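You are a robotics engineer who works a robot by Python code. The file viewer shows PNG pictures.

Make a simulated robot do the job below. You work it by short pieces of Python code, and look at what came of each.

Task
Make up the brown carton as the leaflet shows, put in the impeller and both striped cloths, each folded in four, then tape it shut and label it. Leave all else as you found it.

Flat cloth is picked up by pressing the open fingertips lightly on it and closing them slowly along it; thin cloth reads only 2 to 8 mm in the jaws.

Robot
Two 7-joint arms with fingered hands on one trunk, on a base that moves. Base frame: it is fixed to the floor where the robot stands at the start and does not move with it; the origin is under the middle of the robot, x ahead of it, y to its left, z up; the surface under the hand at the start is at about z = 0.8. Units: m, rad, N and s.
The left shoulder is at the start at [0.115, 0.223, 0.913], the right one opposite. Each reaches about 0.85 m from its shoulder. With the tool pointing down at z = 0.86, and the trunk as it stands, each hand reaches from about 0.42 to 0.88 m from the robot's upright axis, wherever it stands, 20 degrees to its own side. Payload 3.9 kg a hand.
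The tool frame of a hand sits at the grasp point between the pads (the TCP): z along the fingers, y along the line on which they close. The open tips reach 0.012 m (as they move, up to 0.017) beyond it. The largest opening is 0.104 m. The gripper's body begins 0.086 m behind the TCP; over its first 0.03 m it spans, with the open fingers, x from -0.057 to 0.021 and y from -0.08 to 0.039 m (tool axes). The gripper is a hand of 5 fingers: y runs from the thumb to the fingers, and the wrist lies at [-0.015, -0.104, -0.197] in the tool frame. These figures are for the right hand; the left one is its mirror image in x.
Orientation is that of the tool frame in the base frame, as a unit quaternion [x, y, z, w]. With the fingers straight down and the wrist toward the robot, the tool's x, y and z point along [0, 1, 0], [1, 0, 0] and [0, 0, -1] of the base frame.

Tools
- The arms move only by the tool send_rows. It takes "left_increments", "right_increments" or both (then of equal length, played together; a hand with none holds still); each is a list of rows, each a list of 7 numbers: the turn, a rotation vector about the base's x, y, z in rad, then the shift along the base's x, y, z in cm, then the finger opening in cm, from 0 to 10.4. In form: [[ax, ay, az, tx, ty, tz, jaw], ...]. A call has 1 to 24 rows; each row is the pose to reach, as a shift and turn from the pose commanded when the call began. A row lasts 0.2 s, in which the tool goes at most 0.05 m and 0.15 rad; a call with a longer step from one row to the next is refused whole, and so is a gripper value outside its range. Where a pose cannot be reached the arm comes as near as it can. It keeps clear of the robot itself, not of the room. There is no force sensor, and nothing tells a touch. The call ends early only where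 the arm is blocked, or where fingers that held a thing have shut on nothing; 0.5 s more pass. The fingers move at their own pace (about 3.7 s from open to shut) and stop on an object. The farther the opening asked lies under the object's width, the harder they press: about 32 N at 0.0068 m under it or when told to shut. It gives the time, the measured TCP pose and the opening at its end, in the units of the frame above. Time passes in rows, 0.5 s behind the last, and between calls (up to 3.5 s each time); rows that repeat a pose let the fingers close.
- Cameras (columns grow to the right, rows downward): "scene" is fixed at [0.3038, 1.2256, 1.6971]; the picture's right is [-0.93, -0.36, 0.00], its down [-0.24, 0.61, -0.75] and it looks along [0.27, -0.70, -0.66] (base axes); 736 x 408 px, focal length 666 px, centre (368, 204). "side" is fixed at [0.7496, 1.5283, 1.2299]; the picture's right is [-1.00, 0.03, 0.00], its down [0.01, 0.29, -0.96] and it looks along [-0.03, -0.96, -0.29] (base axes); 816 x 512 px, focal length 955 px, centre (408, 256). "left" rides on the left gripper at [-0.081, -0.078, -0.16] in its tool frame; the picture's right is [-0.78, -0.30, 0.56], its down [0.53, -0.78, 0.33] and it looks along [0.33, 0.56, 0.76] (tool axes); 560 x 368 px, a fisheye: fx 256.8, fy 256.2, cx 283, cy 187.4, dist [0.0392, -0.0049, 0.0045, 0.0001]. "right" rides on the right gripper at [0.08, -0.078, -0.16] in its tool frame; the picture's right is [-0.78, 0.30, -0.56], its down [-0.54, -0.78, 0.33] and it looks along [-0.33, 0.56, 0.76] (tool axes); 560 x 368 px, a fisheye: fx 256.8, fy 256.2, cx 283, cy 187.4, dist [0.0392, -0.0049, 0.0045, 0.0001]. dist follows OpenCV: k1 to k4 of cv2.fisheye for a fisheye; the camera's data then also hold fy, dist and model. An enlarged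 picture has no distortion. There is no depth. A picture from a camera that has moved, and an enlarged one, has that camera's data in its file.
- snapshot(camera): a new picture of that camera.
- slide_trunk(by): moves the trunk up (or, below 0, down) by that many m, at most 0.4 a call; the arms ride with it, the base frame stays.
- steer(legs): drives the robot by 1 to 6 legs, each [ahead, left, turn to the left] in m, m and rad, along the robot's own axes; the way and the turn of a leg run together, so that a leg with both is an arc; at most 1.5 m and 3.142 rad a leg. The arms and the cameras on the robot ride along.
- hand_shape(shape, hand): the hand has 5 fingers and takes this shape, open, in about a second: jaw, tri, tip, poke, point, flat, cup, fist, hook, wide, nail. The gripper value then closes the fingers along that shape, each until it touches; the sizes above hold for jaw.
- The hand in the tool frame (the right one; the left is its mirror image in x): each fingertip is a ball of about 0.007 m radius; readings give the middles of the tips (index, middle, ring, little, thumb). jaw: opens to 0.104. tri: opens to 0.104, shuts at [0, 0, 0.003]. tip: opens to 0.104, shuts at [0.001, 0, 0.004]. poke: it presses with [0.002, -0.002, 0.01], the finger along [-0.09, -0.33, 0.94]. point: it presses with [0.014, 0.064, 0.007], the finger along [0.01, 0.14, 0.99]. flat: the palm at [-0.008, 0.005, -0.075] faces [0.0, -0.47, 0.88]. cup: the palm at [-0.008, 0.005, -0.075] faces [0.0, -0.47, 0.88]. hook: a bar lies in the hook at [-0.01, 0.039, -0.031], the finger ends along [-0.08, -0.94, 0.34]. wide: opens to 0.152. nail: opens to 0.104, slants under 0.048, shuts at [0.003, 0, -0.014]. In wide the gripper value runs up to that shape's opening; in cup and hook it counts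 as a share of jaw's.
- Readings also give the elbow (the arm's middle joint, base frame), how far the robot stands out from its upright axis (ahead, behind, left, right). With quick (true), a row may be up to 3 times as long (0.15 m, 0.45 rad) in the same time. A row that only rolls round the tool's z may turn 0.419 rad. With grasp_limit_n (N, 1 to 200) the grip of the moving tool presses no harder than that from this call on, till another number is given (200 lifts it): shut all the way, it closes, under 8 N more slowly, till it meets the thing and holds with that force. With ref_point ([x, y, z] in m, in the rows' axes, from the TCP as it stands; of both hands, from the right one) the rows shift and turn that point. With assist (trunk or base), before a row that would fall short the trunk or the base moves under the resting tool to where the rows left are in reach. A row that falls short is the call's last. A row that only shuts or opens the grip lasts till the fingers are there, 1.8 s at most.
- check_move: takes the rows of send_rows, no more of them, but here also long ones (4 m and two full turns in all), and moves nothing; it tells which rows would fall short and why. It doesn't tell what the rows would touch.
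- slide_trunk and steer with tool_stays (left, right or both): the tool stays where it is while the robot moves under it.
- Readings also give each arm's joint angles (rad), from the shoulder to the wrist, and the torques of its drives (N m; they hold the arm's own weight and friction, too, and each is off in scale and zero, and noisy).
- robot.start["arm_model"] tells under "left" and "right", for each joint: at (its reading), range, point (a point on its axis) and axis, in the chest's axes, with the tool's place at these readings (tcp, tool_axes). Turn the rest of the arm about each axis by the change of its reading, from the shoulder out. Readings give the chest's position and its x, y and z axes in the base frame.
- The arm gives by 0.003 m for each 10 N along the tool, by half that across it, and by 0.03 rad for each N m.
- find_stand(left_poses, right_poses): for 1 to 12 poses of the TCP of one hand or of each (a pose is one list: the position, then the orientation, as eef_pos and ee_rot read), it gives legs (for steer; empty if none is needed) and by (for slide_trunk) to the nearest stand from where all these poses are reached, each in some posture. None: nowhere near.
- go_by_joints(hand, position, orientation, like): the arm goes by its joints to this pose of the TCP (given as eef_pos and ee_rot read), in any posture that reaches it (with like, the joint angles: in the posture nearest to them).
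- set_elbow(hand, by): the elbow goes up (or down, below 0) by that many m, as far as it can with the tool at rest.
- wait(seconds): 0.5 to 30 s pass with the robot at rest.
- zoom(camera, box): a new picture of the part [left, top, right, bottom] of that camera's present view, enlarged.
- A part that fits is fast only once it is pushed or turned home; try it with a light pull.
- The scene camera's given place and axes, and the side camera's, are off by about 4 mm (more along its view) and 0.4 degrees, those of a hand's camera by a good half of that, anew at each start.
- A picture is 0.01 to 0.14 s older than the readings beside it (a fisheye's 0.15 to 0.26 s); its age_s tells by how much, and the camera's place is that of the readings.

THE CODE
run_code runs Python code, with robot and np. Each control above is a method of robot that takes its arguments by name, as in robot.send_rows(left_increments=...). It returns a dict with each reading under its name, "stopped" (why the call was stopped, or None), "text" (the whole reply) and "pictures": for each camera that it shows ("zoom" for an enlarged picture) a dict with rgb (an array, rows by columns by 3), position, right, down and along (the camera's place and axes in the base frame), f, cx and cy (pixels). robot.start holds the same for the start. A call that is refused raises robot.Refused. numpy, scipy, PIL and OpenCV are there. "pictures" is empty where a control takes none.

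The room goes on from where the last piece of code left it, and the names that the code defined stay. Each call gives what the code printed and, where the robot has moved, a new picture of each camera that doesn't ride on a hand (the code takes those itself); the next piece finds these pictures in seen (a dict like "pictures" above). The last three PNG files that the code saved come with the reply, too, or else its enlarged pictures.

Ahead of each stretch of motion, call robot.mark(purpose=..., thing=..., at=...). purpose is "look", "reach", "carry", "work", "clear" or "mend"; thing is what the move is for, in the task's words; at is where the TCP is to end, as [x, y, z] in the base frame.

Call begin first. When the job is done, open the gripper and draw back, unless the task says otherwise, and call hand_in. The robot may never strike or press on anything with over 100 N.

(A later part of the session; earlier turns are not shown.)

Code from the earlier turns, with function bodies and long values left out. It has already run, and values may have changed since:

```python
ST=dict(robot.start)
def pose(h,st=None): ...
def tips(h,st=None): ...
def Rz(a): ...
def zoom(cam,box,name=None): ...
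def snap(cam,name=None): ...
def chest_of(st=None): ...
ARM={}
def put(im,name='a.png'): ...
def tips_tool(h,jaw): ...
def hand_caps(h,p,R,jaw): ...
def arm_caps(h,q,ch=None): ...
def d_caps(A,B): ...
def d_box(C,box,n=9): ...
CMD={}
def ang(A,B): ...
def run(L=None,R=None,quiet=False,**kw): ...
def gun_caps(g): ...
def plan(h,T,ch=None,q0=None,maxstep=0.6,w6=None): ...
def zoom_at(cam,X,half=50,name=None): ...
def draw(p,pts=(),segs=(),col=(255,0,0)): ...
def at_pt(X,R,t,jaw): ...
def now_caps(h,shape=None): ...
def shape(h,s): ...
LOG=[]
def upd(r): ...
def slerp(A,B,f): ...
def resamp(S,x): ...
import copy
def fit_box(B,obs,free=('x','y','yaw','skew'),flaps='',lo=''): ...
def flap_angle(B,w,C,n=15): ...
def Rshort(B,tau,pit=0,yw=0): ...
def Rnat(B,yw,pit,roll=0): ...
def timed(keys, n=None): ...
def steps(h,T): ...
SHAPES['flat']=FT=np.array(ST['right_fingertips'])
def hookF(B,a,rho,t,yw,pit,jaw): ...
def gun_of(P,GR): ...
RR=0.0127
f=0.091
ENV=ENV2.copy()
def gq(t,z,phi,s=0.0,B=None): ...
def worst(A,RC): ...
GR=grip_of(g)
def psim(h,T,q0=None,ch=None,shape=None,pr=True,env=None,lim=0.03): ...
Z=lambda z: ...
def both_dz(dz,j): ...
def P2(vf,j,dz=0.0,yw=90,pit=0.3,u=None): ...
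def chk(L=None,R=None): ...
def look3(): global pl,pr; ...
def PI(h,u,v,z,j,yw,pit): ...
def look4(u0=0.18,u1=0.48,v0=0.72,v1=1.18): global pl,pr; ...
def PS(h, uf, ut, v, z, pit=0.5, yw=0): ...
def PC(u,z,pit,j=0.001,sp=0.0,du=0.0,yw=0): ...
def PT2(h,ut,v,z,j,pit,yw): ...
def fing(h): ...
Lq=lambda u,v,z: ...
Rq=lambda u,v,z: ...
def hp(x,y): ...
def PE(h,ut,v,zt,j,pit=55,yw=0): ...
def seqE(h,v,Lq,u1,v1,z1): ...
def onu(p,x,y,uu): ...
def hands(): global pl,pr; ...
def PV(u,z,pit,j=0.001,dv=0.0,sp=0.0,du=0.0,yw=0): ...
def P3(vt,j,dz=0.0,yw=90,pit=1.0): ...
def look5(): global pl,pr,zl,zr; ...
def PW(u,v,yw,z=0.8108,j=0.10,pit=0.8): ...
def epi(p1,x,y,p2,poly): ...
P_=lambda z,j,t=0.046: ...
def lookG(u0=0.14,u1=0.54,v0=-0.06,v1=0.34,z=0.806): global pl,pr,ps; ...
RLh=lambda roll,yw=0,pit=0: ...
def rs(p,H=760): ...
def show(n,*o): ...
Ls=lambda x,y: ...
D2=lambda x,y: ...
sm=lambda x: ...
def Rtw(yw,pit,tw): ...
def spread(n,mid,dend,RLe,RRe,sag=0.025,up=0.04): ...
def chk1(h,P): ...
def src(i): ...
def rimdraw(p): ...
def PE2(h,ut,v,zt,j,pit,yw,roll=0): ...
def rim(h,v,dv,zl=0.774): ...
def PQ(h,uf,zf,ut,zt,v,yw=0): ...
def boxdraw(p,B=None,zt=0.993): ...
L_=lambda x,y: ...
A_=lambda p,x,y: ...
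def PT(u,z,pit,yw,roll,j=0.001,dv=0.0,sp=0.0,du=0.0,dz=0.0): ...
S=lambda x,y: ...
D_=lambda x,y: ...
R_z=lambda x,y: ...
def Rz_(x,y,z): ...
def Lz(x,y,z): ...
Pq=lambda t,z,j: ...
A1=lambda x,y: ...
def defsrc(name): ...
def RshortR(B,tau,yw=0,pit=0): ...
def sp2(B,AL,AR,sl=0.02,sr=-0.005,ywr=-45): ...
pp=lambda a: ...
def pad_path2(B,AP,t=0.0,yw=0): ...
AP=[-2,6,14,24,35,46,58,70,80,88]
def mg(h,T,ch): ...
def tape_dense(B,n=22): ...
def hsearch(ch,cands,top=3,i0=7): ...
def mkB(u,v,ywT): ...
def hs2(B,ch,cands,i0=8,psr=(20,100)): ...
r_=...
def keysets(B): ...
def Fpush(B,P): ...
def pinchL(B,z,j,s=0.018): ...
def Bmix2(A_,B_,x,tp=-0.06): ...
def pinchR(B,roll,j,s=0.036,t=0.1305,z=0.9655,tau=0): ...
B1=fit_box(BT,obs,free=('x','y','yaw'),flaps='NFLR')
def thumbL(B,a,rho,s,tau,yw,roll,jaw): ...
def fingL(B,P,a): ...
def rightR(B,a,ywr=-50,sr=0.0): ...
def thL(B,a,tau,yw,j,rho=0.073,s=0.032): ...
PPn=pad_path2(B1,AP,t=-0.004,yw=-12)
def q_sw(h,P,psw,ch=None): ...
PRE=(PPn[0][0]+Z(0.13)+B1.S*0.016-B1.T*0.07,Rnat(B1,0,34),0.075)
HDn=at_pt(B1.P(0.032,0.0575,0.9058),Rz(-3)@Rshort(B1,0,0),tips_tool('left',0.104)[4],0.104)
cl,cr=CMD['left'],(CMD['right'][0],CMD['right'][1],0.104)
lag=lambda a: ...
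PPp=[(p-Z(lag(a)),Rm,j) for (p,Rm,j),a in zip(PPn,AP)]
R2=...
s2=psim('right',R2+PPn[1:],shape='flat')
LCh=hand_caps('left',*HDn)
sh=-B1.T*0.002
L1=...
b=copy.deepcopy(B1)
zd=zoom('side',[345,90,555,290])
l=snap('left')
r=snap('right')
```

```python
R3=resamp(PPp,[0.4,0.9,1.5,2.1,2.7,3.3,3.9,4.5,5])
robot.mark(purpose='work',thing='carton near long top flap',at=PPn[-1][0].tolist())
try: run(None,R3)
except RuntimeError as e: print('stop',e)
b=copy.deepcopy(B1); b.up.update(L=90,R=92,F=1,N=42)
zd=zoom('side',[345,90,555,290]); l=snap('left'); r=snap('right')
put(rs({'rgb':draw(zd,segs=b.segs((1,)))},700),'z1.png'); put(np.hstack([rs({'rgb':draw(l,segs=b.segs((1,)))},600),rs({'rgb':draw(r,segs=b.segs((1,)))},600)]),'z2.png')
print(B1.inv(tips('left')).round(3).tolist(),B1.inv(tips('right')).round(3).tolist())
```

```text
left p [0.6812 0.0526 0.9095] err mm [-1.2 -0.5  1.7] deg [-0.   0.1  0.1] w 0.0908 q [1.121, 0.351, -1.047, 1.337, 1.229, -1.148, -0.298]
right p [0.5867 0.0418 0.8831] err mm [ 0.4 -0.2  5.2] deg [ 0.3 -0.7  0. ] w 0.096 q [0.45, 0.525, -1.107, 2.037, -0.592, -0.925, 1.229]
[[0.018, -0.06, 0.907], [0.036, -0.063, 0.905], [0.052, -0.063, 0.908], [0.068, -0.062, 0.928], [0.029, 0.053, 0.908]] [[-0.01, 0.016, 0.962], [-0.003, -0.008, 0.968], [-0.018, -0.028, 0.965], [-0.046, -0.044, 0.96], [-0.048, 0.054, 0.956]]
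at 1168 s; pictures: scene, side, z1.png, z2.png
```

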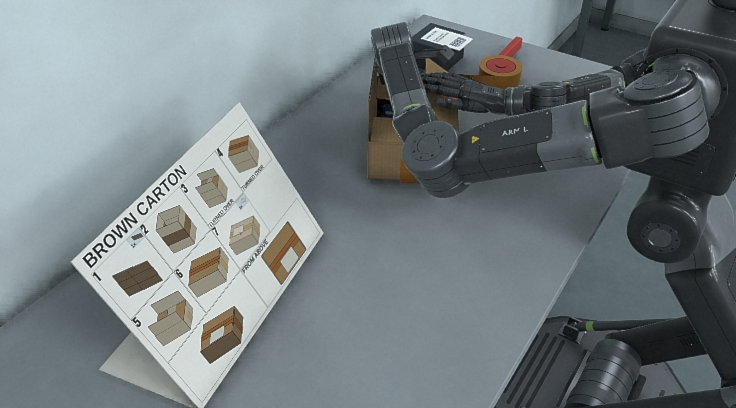

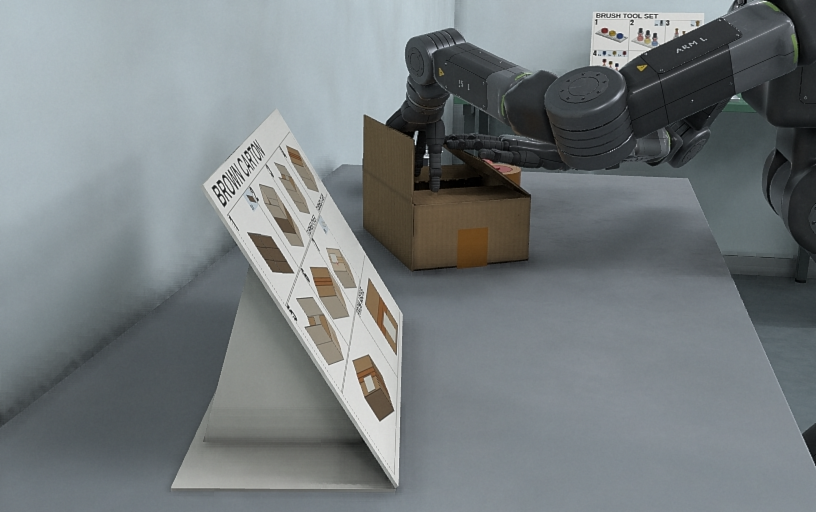

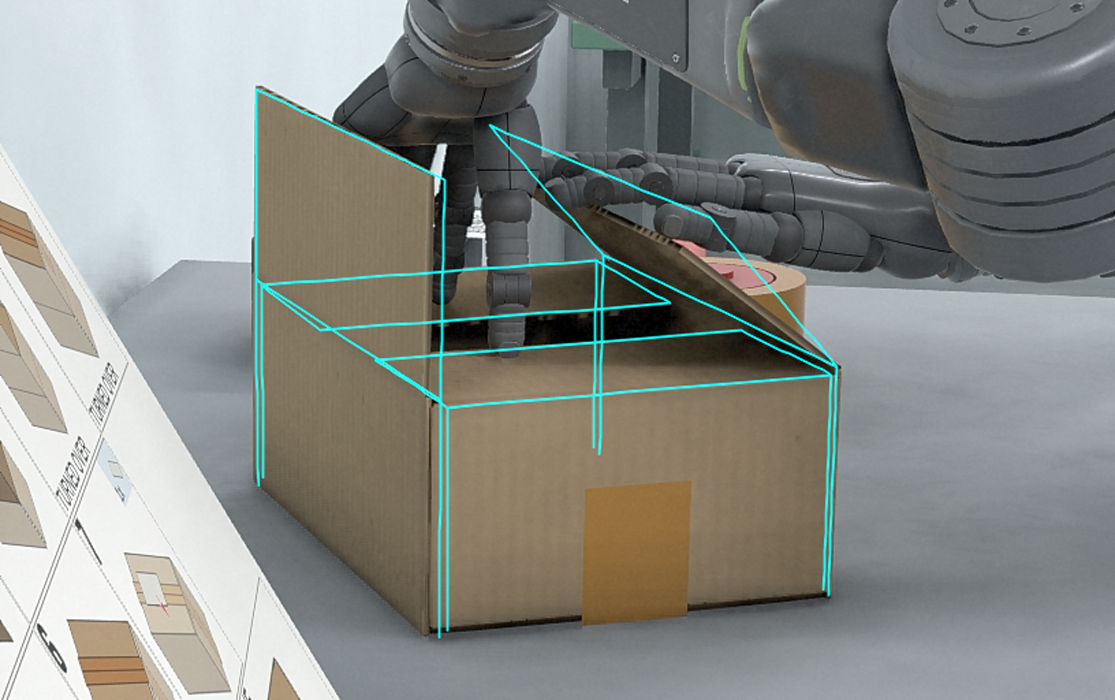

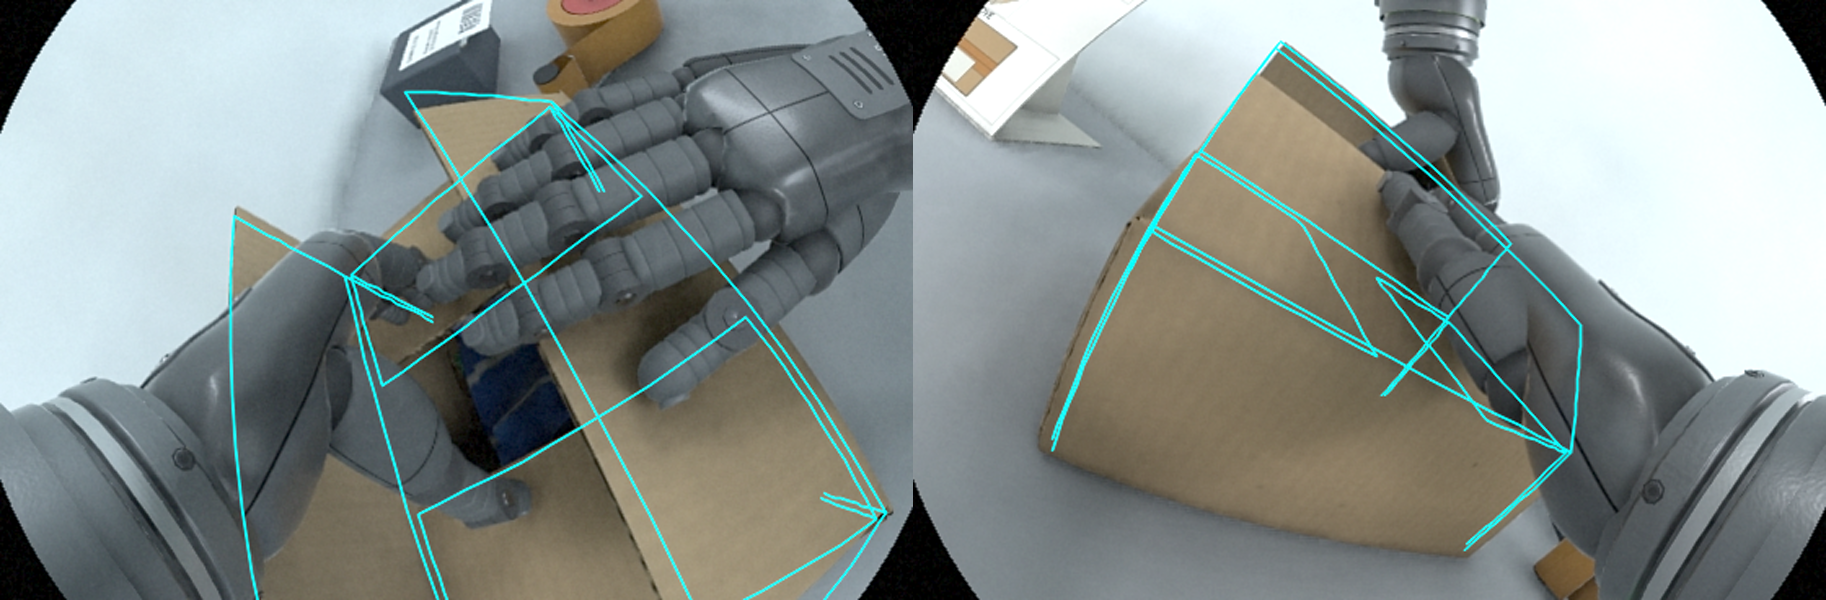

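```python
ZT=0.9055
RA=at_pt(B1.P(-0.016,-0.02,ZT+0.0075),Rnat(B1,-12,24),FT[1],0.104); RAp=(RA[0]-Z(0.010),RA[1],0.104)
cr=CMD['right']; cl=CMD['left']
mid=lambda A_,B_,x:(A_[0]*(1-x)+B_[0]*x,slerp(A_[1],B_[1],x),A_[2]*(1-x)+B_[2]*x)
shiftA=RA[0]-PPn[-1][0]; print(B1.inv(shiftA+B1.P(0,0,0)))
lg=lambda P,k,dz:(P[0]+shiftA*k*np.array([1,1,0])-Z(dz),P[1],0.104)
R4=timed([(0,cr),(2,lg(PPn[6],0.05,0.008)),(4,lg(PPn[7],0.3,0.006)),(6,lg(PPn[8],0.7,0.005)),(8,(RA[0]-Z(0.003),RA[1],0.104)),(10,RAp)])
def hk(B,a,yw=-28,t=0.062): return hookF(B,a,np.interp(a,[-8,50,90],[0.075,0.067,0.062]),t,yw,np.interp(a,[-8,30,88],[-2,-5,-12]),np.interp(a,[-8,88],[0.088,0.078]))
AF=[-9,2,14,28,42,56,70,82,90]
FP=[hk(B1,a) for a in AF]
tp=tips_tool('left',0.09)[1]
def fi_at(s,t,z,R,j=0.09): return at_pt(B1.P(s,t,z),R,tp,j)
Lk=[(0,cl),(9,cl),(11,(cl[0]+Z(0.025)-B1.S*0.002,cl[1],0.098)),(14,(cl[0]+Z(0.075)+B1.T*0.015-B1.S*0.002,slerp(cl[1],FP[0][1],0.12),0.094)),(18,fi_at(0.075,0.005,1.02,slerp(cl[1],FP[0][1],0.5))),(22,fi_at(0.118,0.058,1.012,slerp(cl[1],FP[0][1],0.93))),(24,fi_at(0.122,0.062,0.995,FP[0][1])),(26,FP[0])]
L4=timed(Lk); L5=resamp(FP,[0.5,1.1,1.7,2.3,2.9,3.5,4.1,4.7,5.3,5.9,6.5,7.1,7.6,8])
b=copy.deepcopy(B1); b.up.update(N=90,F=1,L=90,R=90)
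print('F',[round(float(d_box(hand_caps('left',*P),b.flap('F'),25)),3) for P in L4[9:]])
RC_=hand_caps('right',RA[0],RA[1],'flat')
print('to right',[round(float(d_caps(hand_caps('left',*P),RC_)),3) for P in (L4[9:]+L5)[::2]])
print('R4 to left',[round(float(d_caps(hand_caps('left',*cl),hand_caps('right',P[0],P[1],'flat'))),3) for P in R4])
sL=psim('left',L4+L5,env=ENV); sR=psim('right',R4,shape='flat',env=ENV); print(round(min(d_caps(a[1],sR[-1][1]) for a in sL[10:]),3),steps('left',L4+L5))
print([flap_angle(B1,'F',[c for i,c in enumerate(hand_caps('left',*P)) if i<8])[1::2] for P in FP[::2]], B1.inv(FP[-1][0]+tips_tool('left',0.078)@FP[-1][1].T).round(3).tolist())
```

```text
[-0.0403 -0.0117  0.0011]
F [0.004, 0.008, 0.01, 0.009, 0.007, 0.014, 0.013, 0.019, 0.021, 0.018, 0.017, 0.017, 0.019, 0.017, 0.016, 0.014, 0.012]
to right [0.039, 0.047, 0.07, 0.098, 0.116, 0.125, 0.128, 0.116, 0.102, 0.094, 0.084, 0.071, 0.059, 0.047, 0.038, 0.035]
R4 to left [0.024, 0.021, 0.024, 0.028, 0.03, 0.033, 0.038, 0.041, 0.041, 0.041]
left n 40 ikerr 0.0000 margin 0.29 (J6 row 34) elbow z min 1.056 q [ 1.15  0.42 -1.17  1.76  0.79 -1.68  1.18] {}
right n 10 ikerr 0.0000 margin 0.42 (J4 row 7) elbow z min 0.931 q [ 0.52  0.58 -1.12  2.08 -0.17 -1.09  1.05] {}
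0.039 (np.float64(0.019), np.float64(0.143))
[('idx2', 0.072), ('idx2', 0.073), ('idx2', 0.073), ('idx2', 0.072), ('mid2', 0.061)] [[0.02, 0.047, 0.913], [0.029, 0.062, 0.912], [0.038, 0.076, 0.916], [0.047, 0.088, 0.933], [-0.056, 0.094, 0.933]]
at 1168 s; pictures: none, as the robot has not moved
```

```python
print(chk1('left',(L4+L5)[10::2]))
try:
    run(L4[:10],R4,quiet=True)
    e=(pose('right')[0]-CMD['right'][0])[2]; print('anchor',e,B1.inv(tips('right')).round(3).tolist())
    assert 0.002<e<0.014 and B1.inv(tips('right'))[1,2]<0.918
    robot.mark(purpose='reach',thing='carton far long top flap',at=FP[0][0].tolist())
    run(L4[10:],None)
except RuntimeError as e: print('stop',e)
zd=zoom('side',[345,90,555,290]); l=snap('left'); r=snap('right')
put(rs({'rgb':draw(zd,segs=b.segs((1,)))},700),'z1.png'); put(np.hstack([rs({'rgb':draw(l,segs=b.segs((1,)))},600),rs({'rgb':draw(r,segs=b.segs((1,)))},600)]),'z2.png')
print(B1.inv(tips('left')).round(3).tolist(),B1.inv(tips('right')).round(3).tolist())
```

```text
every row is in reach
anchor 0.004787377006802429 [[-0.025, 0.005, 0.911], [-0.016, -0.019, 0.911], [-0.032, -0.037, 0.911], [-0.061, -0.054, 0.912], [-0.063, 0.044, 0.914]]
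left p [0.696  0.1401 0.9788] err mm [-0.2 -0.1  0.6] deg [0.1 0.  0.1] w 0.0876 q [1.216, 0.483, -1.086, 1.696, 0.712, -1.599, 1.026]
right p [0.555  0.0248 0.8477] err mm [-0.   0.7  4.9] deg [ 0.2 -1.4 -0. ] w 0.0 q [0.522, 0.588, -1.133, 2.101, -0.209, -1.089, 1.073]
[[0.111, 0.048, 0.973], [0.119, 0.062, 0.973], [0.127, 0.076, 0.978], [0.135, 0.089, 0.993], [0.022, 0.101, 0.978]] [[-0.024, 0.006, 0.91], [-0.016, -0.019, 0.91], [-0.032, -0.038, 0.911], [-0.061, -0.054, 0.912], [-0.063, 0.044, 0.915]]
at 1178 s; pictures: scene, side, z1.png, z2.png
```

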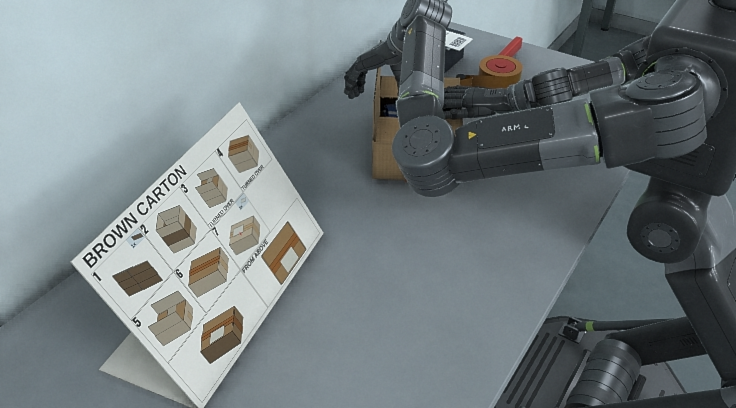

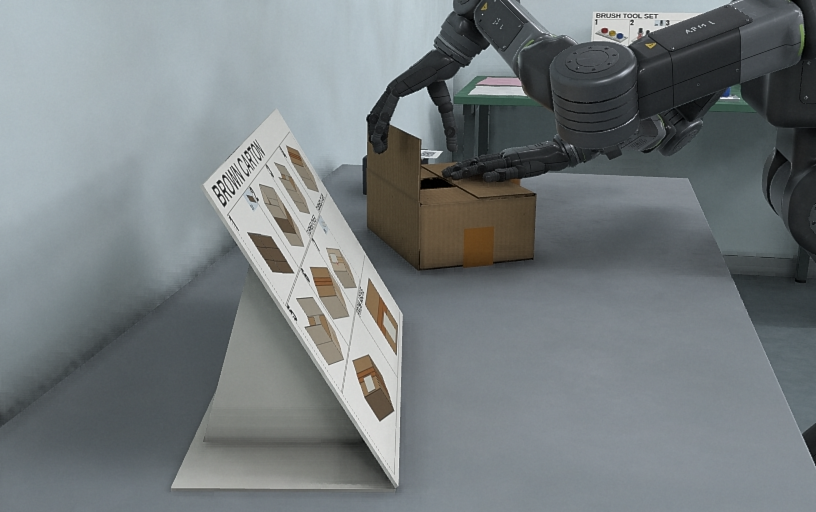

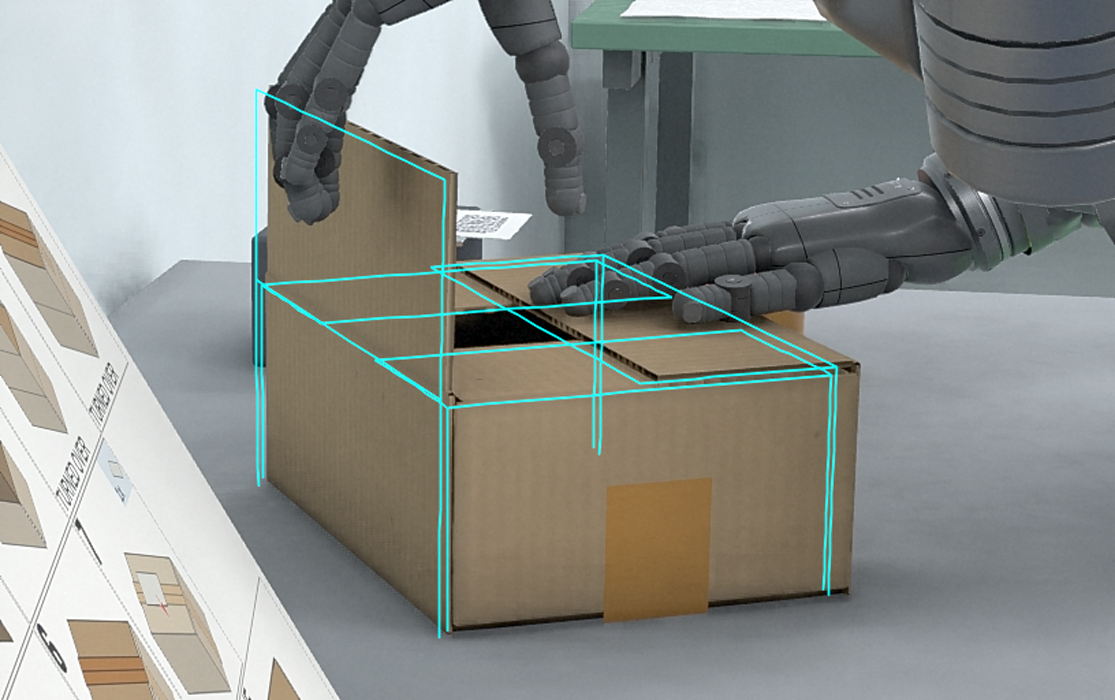

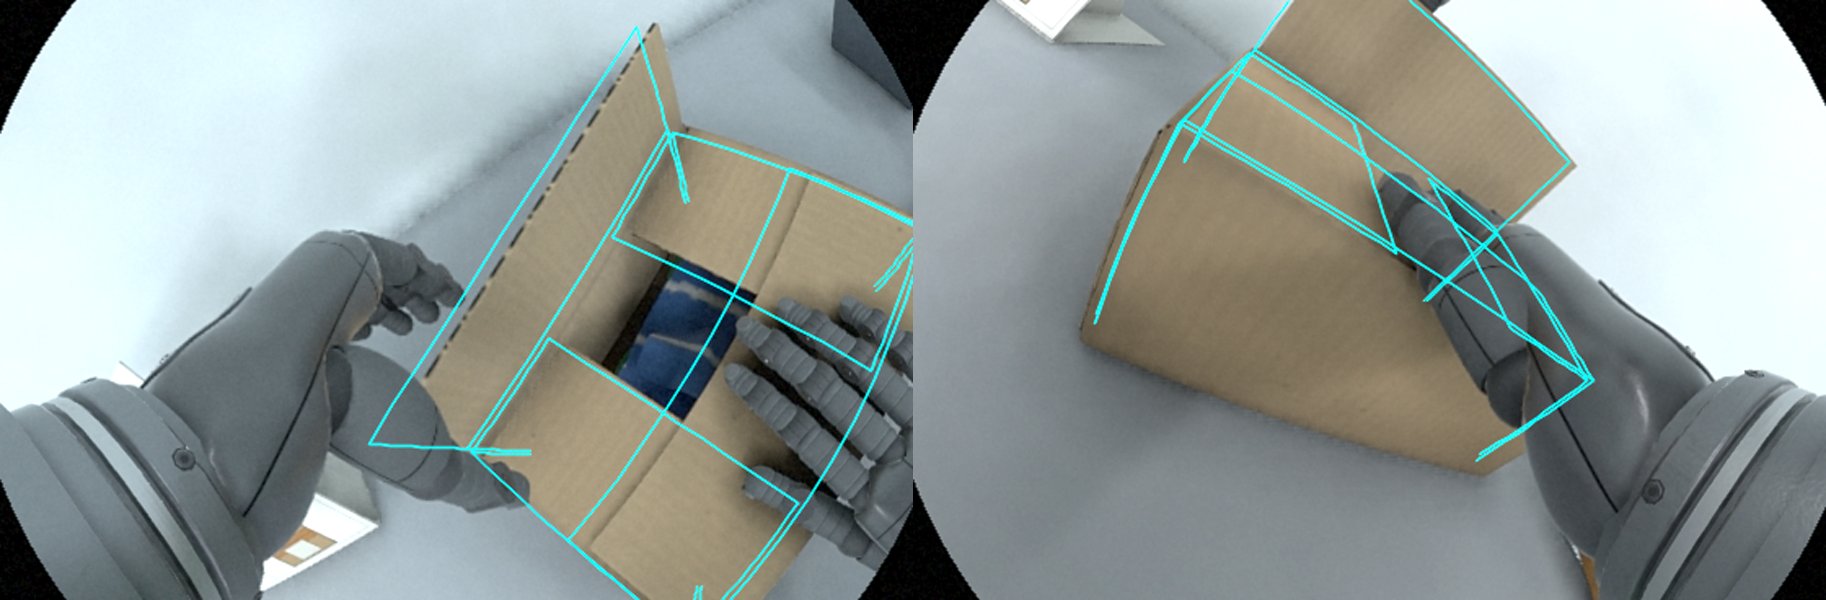

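```python
kz=512/700; kh=368/600
obs=[(zd,x*kz,y*kz,*r_) for x,y,*r_ in ((451,174,'F',1,0,f),(449,397,'F',1,0,0),(857,363,'N',1,0,0),(447,632,'F',-1,0,0),(850,594,'N',-1,0,0),(267,481,'F',-1,1,0),(655,376,'N',1,0,f))]
obs+=[(l,x*kh,y*kh,*r_) for x,y,*r_ in ((656,25,'F',1,1,f),(426,380,'F',1,0,f),(684,128,'F',1,1,0),(808,172,'N',1,1,f),(592,548,'N',1,0,f))]
obs+=[(r,(x-913)*kh,y*kh,*r_) for x,y,*r_ in ((1576,165,'F',1,1,f),(1081,338,'N',-1,0,0),(1487,474,'N',-1,1,0))]
B2=fit_box(b,obs,free=('x','y','yaw'),flaps='NF'); print(B1.inv([B2.x,B2.y,0]),B2.inv(tips('right')).round(4).tolist())
z1=zoom_at('left',tips('right')[1],35); put(rs(z1,700),'z1.png')
```

```text
res mm [ 1.1  2.6  2.   3.   3.1  5.9  0.8  2.2 38.7  0.3  1.2  6.4  3.6  4.7  3.9]
Box T[0.6219 0.1769] yaw 17.1 skew 0.0 z0 0.8012 L 0.2595 W 0.1800 up {'N': 89.6, 'F': -0.9, 'L': 90.0, 'R': 90.0} lo {'N': 0.0, 'F': 0.0, 'L': 0.0, 'R': 0.0}
[-0.0103 -0.0031  0.    ] [[-0.014, 0.0086, 0.9103], [-0.006, -0.0163, 0.9099], [-0.0216, -0.0351, 0.9109], [-0.0503, -0.0521, 0.9124], [-0.0533, 0.0459, 0.9148]]
at 1178 s; pictures: z1.png
```

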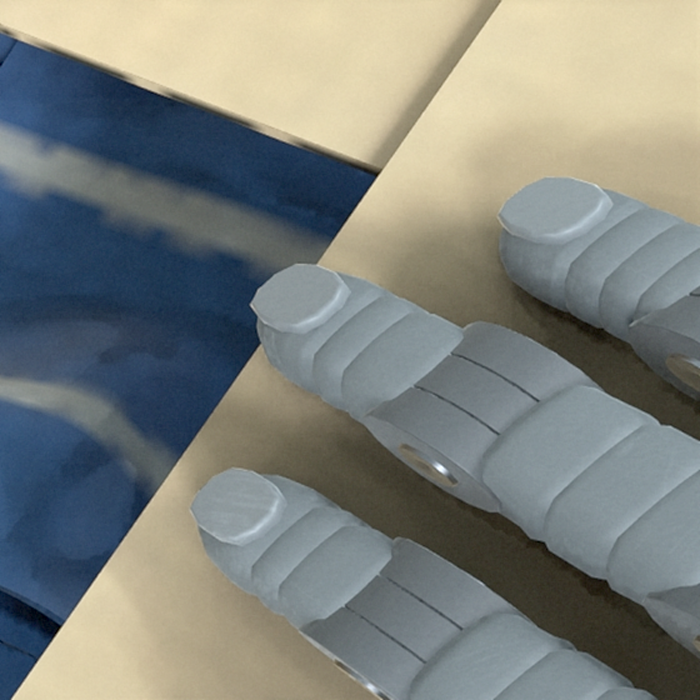

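```python
BP=B2; ZT=0.9045
ch=chest_of()
def lean_t(t): return np.interp(t,[-0.13,-0.10,-0.05,0,0.06,0.12],[12,14,20,29,40,49])
tts=[-0.10,-0.07,-0.05,-0.03,-0.01,0.01]
TKs=[gq(t,ZT+RR,lean_t(t),0,B2) for t in tts]
Q,m=plan('right',TKs,ch,w6=-1); print(m)
RCs=[hand_caps('right',*P)+arm_caps('right',q,ch)+gun_caps(gun_of(P,GR)) for P,q in zip(TKs,Q)]
def span(B,t,yw,j,pit=0,roll=0,s=-0.004,dz=0.0):
    tp_=tips_tool('left',j); return at_pt(B.P(s,t,ZT+0.007+dz),Rnat(B,yw,pit,roll),(tp_[0]+tp_[4])/2,j)
for t in (0.065,0.085):
  for yw,roll in ((-28,0),(-40,0),(-28,-15),(-40,-15),(-15,0)):
    P=span(B2,t,yw,0.05,0,roll); q,el_=q_sw('left',P,66); C=hand_caps('left',*P)+arm_caps('left',q,ch)
    rg=ARM['left']['rg']
    print(t,yw,roll,'m %.2f'%np.minimum(q-rg[:,0],rg[:,1]-q).min(),[round(float(d_caps(C,R_)),3) for R_ in RCs],B2.inv(P[0]+tips_tool('left',0.05)@P[1].T)[[0,1,2,4]].round(3).tolist())
print(worst(C,RCs[3:4]))
```

```text
margin 0.52 swivel 36..36
0.065 -28 0 m 0.39 [0.097, 0.066, 0.044, 0.018, -0.001, -0.017] [[0.023, 0.047, 0.911], [0.031, 0.062, 0.911], [0.04, 0.076, 0.915], [-0.031, 0.083, 0.912]]
0.065 -40 0 m 0.53 [0.107, 0.072, 0.049, 0.024, 0.002, -0.018] [[0.019, 0.042, 0.911], [0.03, 0.055, 0.911], [0.041, 0.067, 0.915], [-0.027, 0.088, 0.912]]
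0.065 -28 -15 m 0.58 [0.127, 0.093, 0.069, 0.045, 0.022, -0.003] [[0.023, 0.047, 0.912], [0.031, 0.061, 0.907], [0.04, 0.076, 0.907], [-0.031, 0.083, 0.911]]
0.065 -40 -15 m 0.62 [0.121, 0.092, 0.07, 0.046, 0.023, 0.003] [[0.019, 0.042, 0.912], [0.029, 0.054, 0.907], [0.041, 0.067, 0.907], [-0.027, 0.088, 0.911]]
0.065 -15 0 m 0.24 [0.073, 0.041, 0.018, -0.006, -0.021, -0.031] [[0.026, 0.054, 0.911], [0.031, 0.07, 0.911], [0.036, 0.086, 0.915], [-0.034, 0.076, 0.912]]
0.085 -28 0 m 0.39 [0.114, 0.082, 0.061, 0.034, 0.01, -0.006] [[0.023, 0.067, 0.911], [0.031, 0.082, 0.911], [0.04, 0.096, 0.915], [-0.031, 0.103, 0.912]]
0.085 -40 0 m 0.53 [0.127, 0.091, 0.068, 0.043, 0.018, -0.004] [[0.019, 0.062, 0.911], [0.03, 0.075, 0.911], [0.041, 0.087, 0.915], [-0.027, 0.108, 0.912]]
0.085 -28 -15 m 0.52 [0.147, 0.111, 0.087, 0.061, 0.039, 0.014] [[0.023, 0.067, 0.912], [0.031, 0.081, 0.907], [0.04, 0.096, 0.907], [-0.031, 0.103, 0.911]]
0.085 -40 -15 m 0.57 [0.141, 0.111, 0.088, 0.063, 0.039, 0.017] [[0.019, 0.062, 0.912], [0.029, 0.074, 0.907], [0.041, 0.087, 0.907], [-0.027, 0.108, 0.911]]
0.085 -15 0 m 0.23 [0.089, 0.057, 0.036, 0.009, -0.011, -0.025] [[0.026, 0.074, 0.911], [0.031, 0.09, 0.911], [0.036, 0.106, 0.915], [-0.034, 0.096, 0.912]]
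[(0.009, 'cam', 'palm3', 0), (0.013, 'cam', 'ring1', 0), (0.017, 'cam', 'lit1', 0), (0.019, 'cam', 'palm2', 0), (0.021, 'cam', 'mid1', 0)]
at 1178 s; pictures: none, as the robot has not moved
```

```python
def hk2(B,a,rho,pit,j,yw=-32,t=0.076): return hookF(B,a,rho,t,yw,pit,j)
KF=[(-3,0.075,-2,0.088),(8,0.073,-3,0.084),(20,0.071,-3,0.076),(33,0.069,-1,0.068),(46,0.067,4,0.060),(58,0.065,10,0.054),(68,0.064,15,0.05),(76,0.063,17,0.05)]
FP=[hk2(B2,*k) for k in KF]
RC_=now_caps('right','flat')
for k,P in zip(KF,FP):
    tt=B2.inv(P[0]+tips_tool('left',P[2])@P[1].T); C=hand_caps('left',*P)
    print(k[0],'idx',tt[0].round(3),'thumb',tt[4].round(3),flap_angle(B2,'F',C[:8])[1::2],'th-flap %.3f'%d_box(C[8:10],B2.flap('F',k[0])),'right %.3f'%d_caps(C,RC_))
cl=CMD['left']
L5=timed([(0,cl),(3,FP[0]),(5,FP[1]),(7,FP[2]),(9,FP[3]),(11,FP[4]),(13,FP[5]),(15,FP[6]),(17,FP[7])])
sL=psim('left',L5,env=ENV); print(steps('left',L5),chk1('left',L5))
```

```text
-3 idx [0.103 0.062 0.976] thumb [0.02  0.121 0.98 ] ('idx2', 0.073) th-flap 0.058 right 0.107
8 idx [0.089 0.062 0.977] thumb [0.01  0.119 0.983] ('idx2', 0.073) th-flap 0.054 right 0.101
20 idx [0.074 0.062 0.975] thumb [0.001 0.114 0.98 ] ('idx2', 0.073) th-flap 0.046 right 0.092
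33 idx [0.058 0.062 0.969] thumb [-0.008  0.11   0.972] ('idx2', 0.073) th-flap 0.038 right 0.080
46 idx [0.044 0.062 0.96 ] thumb [-0.015  0.106  0.956] ('idx2', 0.072) th-flap 0.031 right 0.065
58 idx [0.034 0.062 0.949] thumb [-0.02   0.103  0.938] ('idx2', 0.072) th-flap 0.025 right 0.051
68 idx [0.027 0.062 0.938] thumb [-0.023  0.1    0.923] ('idx2', 0.072) th-flap 0.022 right 0.044
76 idx [0.023 0.062 0.929] thumb [-0.026  0.1    0.911] ('idx2', 0.071) th-flap 0.022 right 0.041
left n 17 ikerr 0.0000 margin 0.39 (J6 row 7) elbow z min 1.038 q [ 1.01  0.56 -1.3   2.08  0.19 -1.51  1.31] {}
(np.float64(0.008), np.float64(0.052)) every row is in reach
at 1178 s; pictures: scene, side
```

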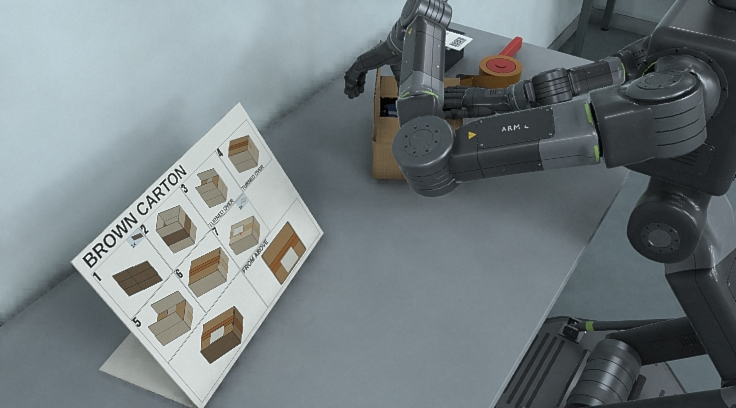

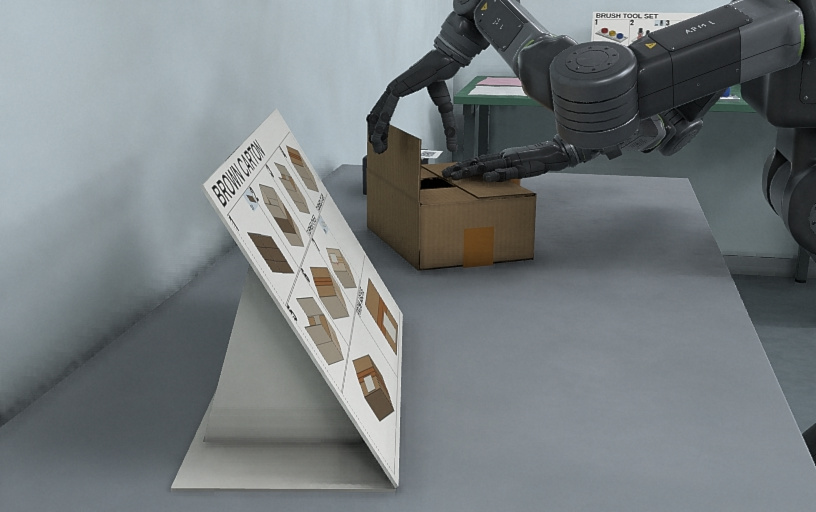

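```python
cr=CMD['right']; R5=timed([(0,cr),(3,(cr[0]-Z(0.003),cr[1],0.104))],11)
robot.mark(purpose='work',thing='carton far long top flap',at=FP[-1][0].tolist())
try: run(L5[:11],R5)
except RuntimeError as e: print('stop',e)
b=copy.deepcopy(B2); b.up.update(F=40)
zd=zoom('side',[345,90,555,290]); l=snap('left'); r=snap('right')
put(rs({'rgb':draw(zd,segs=b.segs((1,)))},700),'z1.png'); put(np.hstack([rs({'rgb':draw(l,segs=b.segs((1,)))},600),rs({'rgb':draw(r,segs=b.segs((1,)))},600)]),'z2.png')
print(B2.inv(tips('left')).round(3).tolist(),B2.inv(tips('right')).round(3).tolist())
```

```text
left p [0.6372 0.1279 0.9649] err mm [1.7 0.2 4. ] deg [ 0.2 -0.7  0.6] w 0.0408 q [1.141, 0.532, -1.155, 1.977, 0.571, -1.616, 1.159]
right p [0.5545 0.0244 0.846 ] err mm [-0.5  0.3  6.2] deg [ 0.4 -1.8 -0.2] w 0.0 q [0.513, 0.59, -1.133, 2.1, -0.225, -1.082, 1.082]
[[0.043, 0.065, 0.964], [0.05, 0.08, 0.965], [0.063, 0.091, 0.969], [0.071, 0.102, 0.98], [0.012, 0.087, 0.968]] [[-0.015, 0.008, 0.912], [-0.009, -0.016, 0.911], [-0.022, -0.035, 0.911], [-0.051, -0.053, 0.913], [-0.055, 0.046, 0.913]]
at 1181 s; pictures: scene, side, z1.png, z2.png
```

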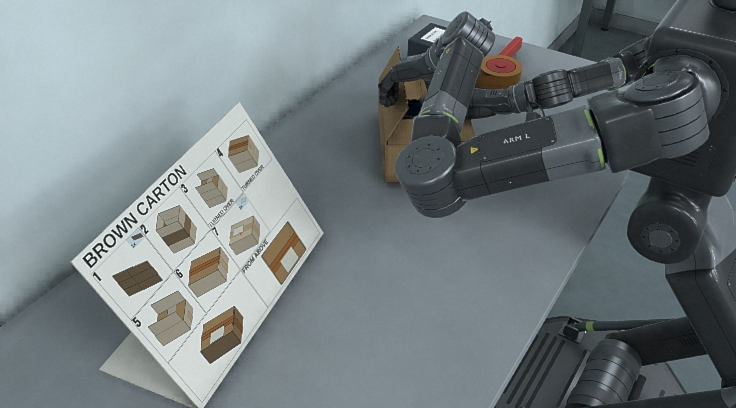

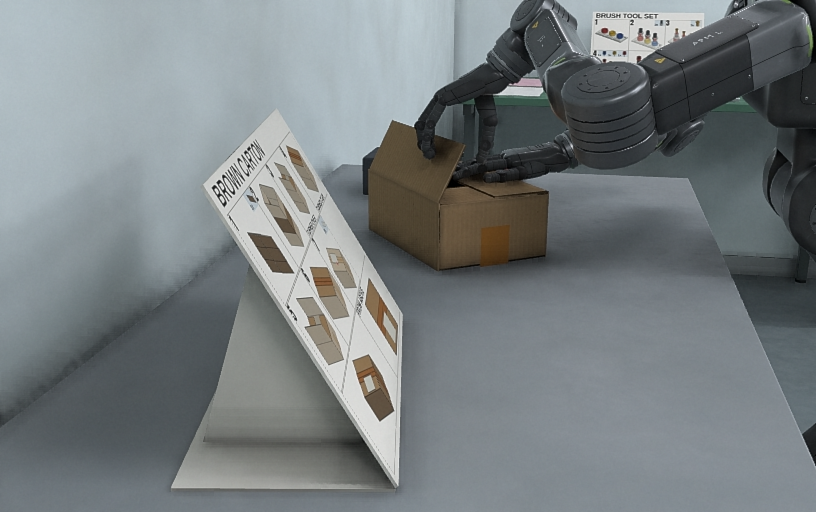

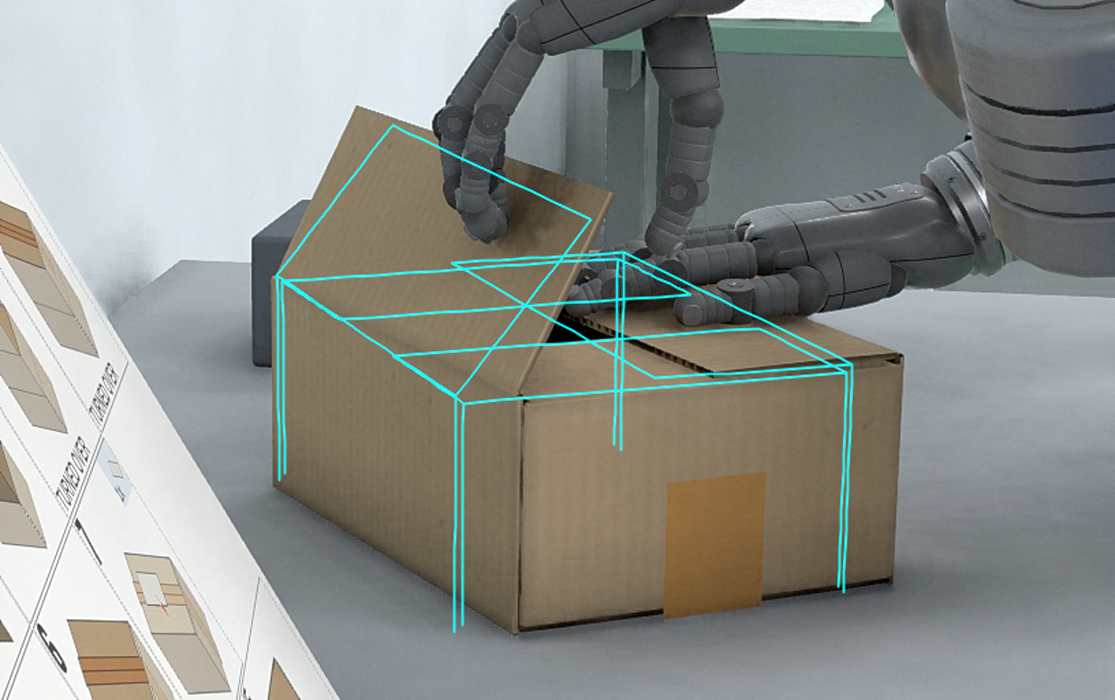

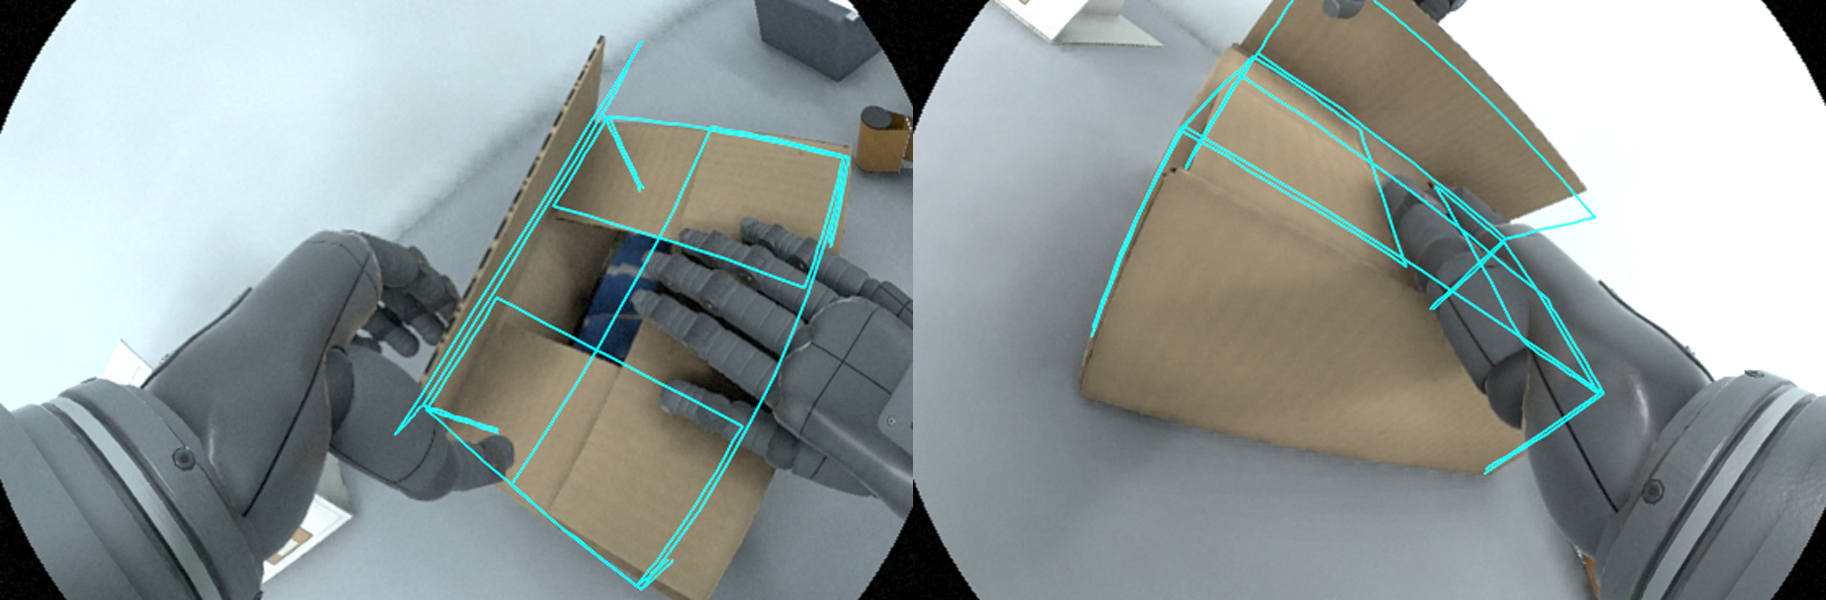

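```python
obs=[(zd,x*kz,y*kz,*r_) for x,y,*r_ in ((357,107,'F',1,1,f),(611,194,'F',1,0,f),(522,399,'F',1,0,0),(902,356,'N',1,0,0),(516,633,'F',-1,0,0),(892,583,'N',-1,0,0),(273,486,'F',-1,1,0),(712,373,'N',1,0,f))]
obs+=[(l,x*kh,y*kh,*r_) for x,y,*r_ in ((602,37,'F',1,1,f),(597,118,'F',1,1,0),(707,133,'N',1,1,f),(850,146,'N',1,1,0),(551,512,'N',1,0,f))]
obs+=[(r,(x-913)*kh,y*kh,*r_) for x,y,*r_ in ((1586,190,'F',1,1,f),(1170,172,'N',1,0,0),(1081,394,'N',-1,0,0),(1490,474,'N',-1,1,0),(1236,45,'F',1,0,0))]
B3=fit_box(b,obs,free=('x','y','yaw'),flaps='NF'); print(B2.inv([B3.x,B3.y,0]))
print(B3.inv(tips('left')).round(4).tolist(),B3.inv(tips('right')).round(4).tolist()); print(np.array(ST['left_fingertips']).round(4).tolist(), tips_tool('left',0.06).round(4).tolist())
print(LOG[-2]['left_joint torques'],LOG[-1]['left_joint torques'],r_ if 0 else '')
print(LOG[-1]['text'][:900] if 'text' in LOG[-1] else '')
z1=zoom('side',[410,120,510,190]); put(rs(z1,700),'z1.png')
```

```text
res mm [2.2 1.4 1.3 1.8 2.4 1.9 6.6 2.3 2.7 4.9 2.4 2.2 4.9 1.7 3.5 3.8 1.7 2.4]
Box T[0.6097 0.1725] yaw 22.9 skew 0.0 z0 0.8012 L 0.2595 W 0.1800 up {'N': 90.6, 'F': 25.9, 'L': 90.0, 'R': 90.0} lo {'N': 0.0, 'F': 0.0, 'L': 0.0, 'R': 0.0}
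[-0.0128  0.0022  0.    ]
[[0.062, 0.0567, 0.9638], [0.0701, 0.0706, 0.9646], [0.0847, 0.0803, 0.9691], [0.0936, 0.0905, 0.9803], [0.0332, 0.0815, 0.9678]] [[-0.0013, 0.0065, 0.912], [0.002, -0.0181, 0.9107], [-0.0124, -0.0362, 0.9115], [-0.0434, -0.0509, 0.9129], [-0.0373, 0.0476, 0.9128]]
[[-0.005, 0.0324, 0.0037], [0.011, 0.0305, 0.0028], [0.0275, 0.0366, -0.0011], [0.0411, 0.0384, -0.0121], [-0.0026, -0.0051, -0.0033]] [[-0.006, 0.0364, 0.0034], [0.011, 0.037, 0.004], [0.0276, 0.038, 0.0], [0.0426, 0.0371, -0.016], [-0.0, -0.0374, 0.0024]]
[17.22, -1.41, 7.17, 1.89, -0.62, 0.31, 0.05] [11.82, -2.68, 4.7, 2.72, 1.0, 0.09, -0.12]
at 1181 s; pictures: z1.png
```

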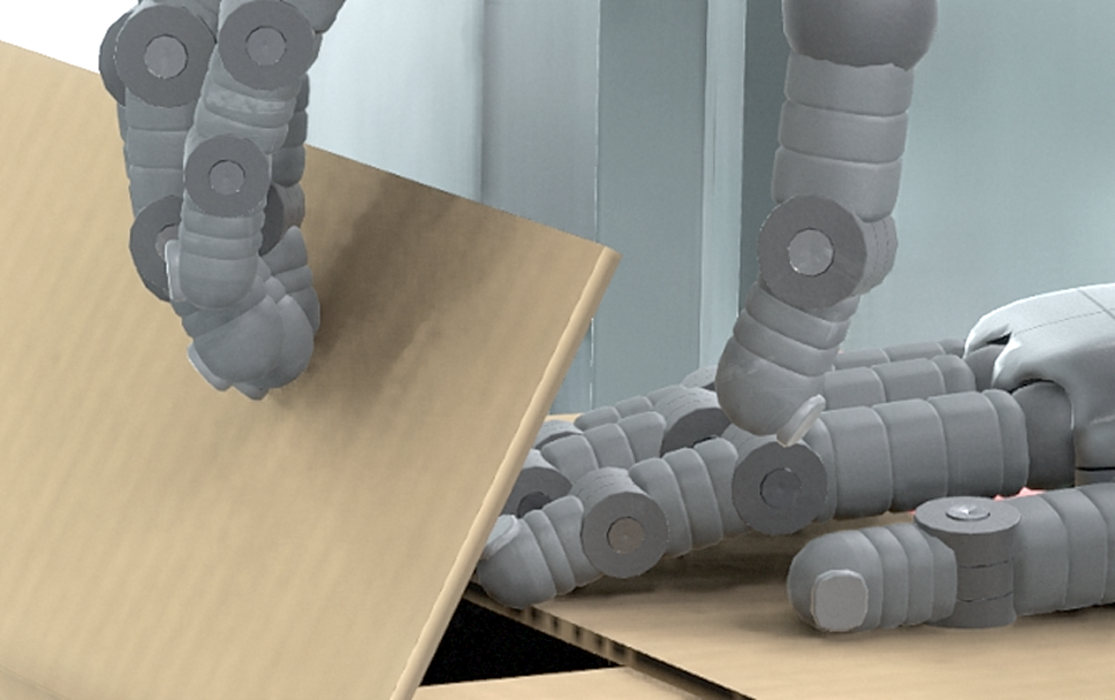

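```python
JS=0.064
KF=[(29,0.066,4),(38,0.063,5),(48,0.060,9),(58,0.059,13),(67,0.058,17),(74,0.058,20)]
FP=[hookF(B3,a,rho,0.071,-36,pit,JS) for a,rho,pit in KF]
RC_=now_caps('right','flat')
print('first step',B3.inv(FP[0][0]-CMD['left'][0]+B3.P(0,0,0)).round(4),np.degrees(ang(FP[0][1],CMD['left'][1])))
for k,P in zip(KF,FP):
    tt=B3.inv(P[0]+tips_tool('left',P[2])@P[1].T); C=hand_caps('left',*P)
    print(k[0],'idx',tt[0].round(3),'thumb',tt[4].round(3),flap_angle(B3,'F',C[:8])[1::2],'th-flap %.3f'%d_box(C[8:10],B3.flap('F',k[0])),'right %.3f'%d_caps(C,RC_),'flap-right %.3f'%d_box(RC_,B3.flap('F',k[0]),25))
cl=CMD['left']
L6=timed([(0,(cl[0],cl[1],JS)),(2,(cl[0]-Z(0.002),cl[1],JS)),(4,FP[1]),(6,FP[2]),(8,FP[3]),(10,FP[4]),(12,FP[5])])
sL=psim('left',L6,env=ENV); print(steps('left',L6))
```

```text
first step [-0.0007  0.0043  0.0078] 1.7838750242135653
29 idx [0.064 0.058 0.968] thumb [0.005 0.108 0.964] ('idx2', 0.069) th-flap 0.031 right 0.072 flap-right 0.067
38 idx [0.055 0.058 0.962] thumb [-0.004  0.108  0.956] ('idx2', 0.068) th-flap 0.029 right 0.064 flap-right 0.059
48 idx [0.047 0.058 0.954] thumb [-0.012  0.108  0.943] ('idx2', 0.066) th-flap 0.026 right 0.053 flap-right 0.048
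58 idx [0.038 0.058 0.946] thumb [-0.02   0.107  0.93 ] ('idx2', 0.066) th-flap 0.026 right 0.045 flap-right 0.032
67 idx [0.032 0.058 0.938] thumb [-0.025  0.106  0.916] ('idx2', 0.067) th-flap 0.026 right 0.040 flap-right 0.019
74 idx [0.028 0.058 0.93 ] thumb [-0.028  0.106  0.905] ('idx2', 0.067) th-flap 0.026 right 0.039 flap-right 0.009
left n 12 ikerr 0.0000 margin 0.37 (J6 row 3) elbow z min 1.029 q [ 0.99  0.54 -1.36  2.14  0.08 -1.59  1.38] {}
(np.float64(0.008), np.float64(0.038))
at 1181 s; pictures: none, as the robot has not moved
```

```python
try: run(L6[:8],None)
except RuntimeError as e: print('stop',e)
b=copy.deepcopy(B3); b.up.update(F=54)
zd=zoom('side',[345,90,555,290]); l=snap('left'); r=snap('right')
put(rs({'rgb':draw(zd,segs=b.segs((1,)))},700),'z1.png'); put(np.hstack([rs({'rgb':draw(l,segs=b.segs((1,)))},600),rs({'rgb':draw(r,segs=b.segs((1,)))},600)]),'z2.png')
print(B3.inv(tips('left')).round(3).tolist(),B3.inv(tips('right')).round(3).tolist(),ST['left_fingertips'])
```

```text
left p [0.6105 0.1212 0.9456] err mm [ 0.9 -0.   4.8] deg [-0.3 -0.9  0.3] w 0.0636 q [1.051, 0.536, -1.251, 2.117, 0.293, -1.635, 1.302]
right p [0.5544 0.0243 0.8459] err mm [-0.6  0.2  6.1] deg [ 0.3 -1.6 -0.4] w 0.0 q [0.517, 0.588, -1.133, 2.098, -0.216, -1.086, 1.079]
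[[0.039, 0.056, 0.951], [0.049, 0.071, 0.95], [0.059, 0.084, 0.954], [0.066, 0.097, 0.967], [-0.019, 0.107, 0.933]] [[-0.0, 0.005, 0.909], [0.002, -0.018, 0.907], [-0.013, -0.038, 0.91], [-0.043, -0.051, 0.913], [-0.037, 0.046, 0.914]] [[-0.0072, 0.0393, 0.0038], [0.0109, 0.0385, 0.0045], [0.027, 0.0399, 0.0007], [0.0417, 0.0408, -0.0118], [0.0001, -0.0397, 0.0033]]
at 1183 s; pictures: scene, side, z1.png, z2.png
```

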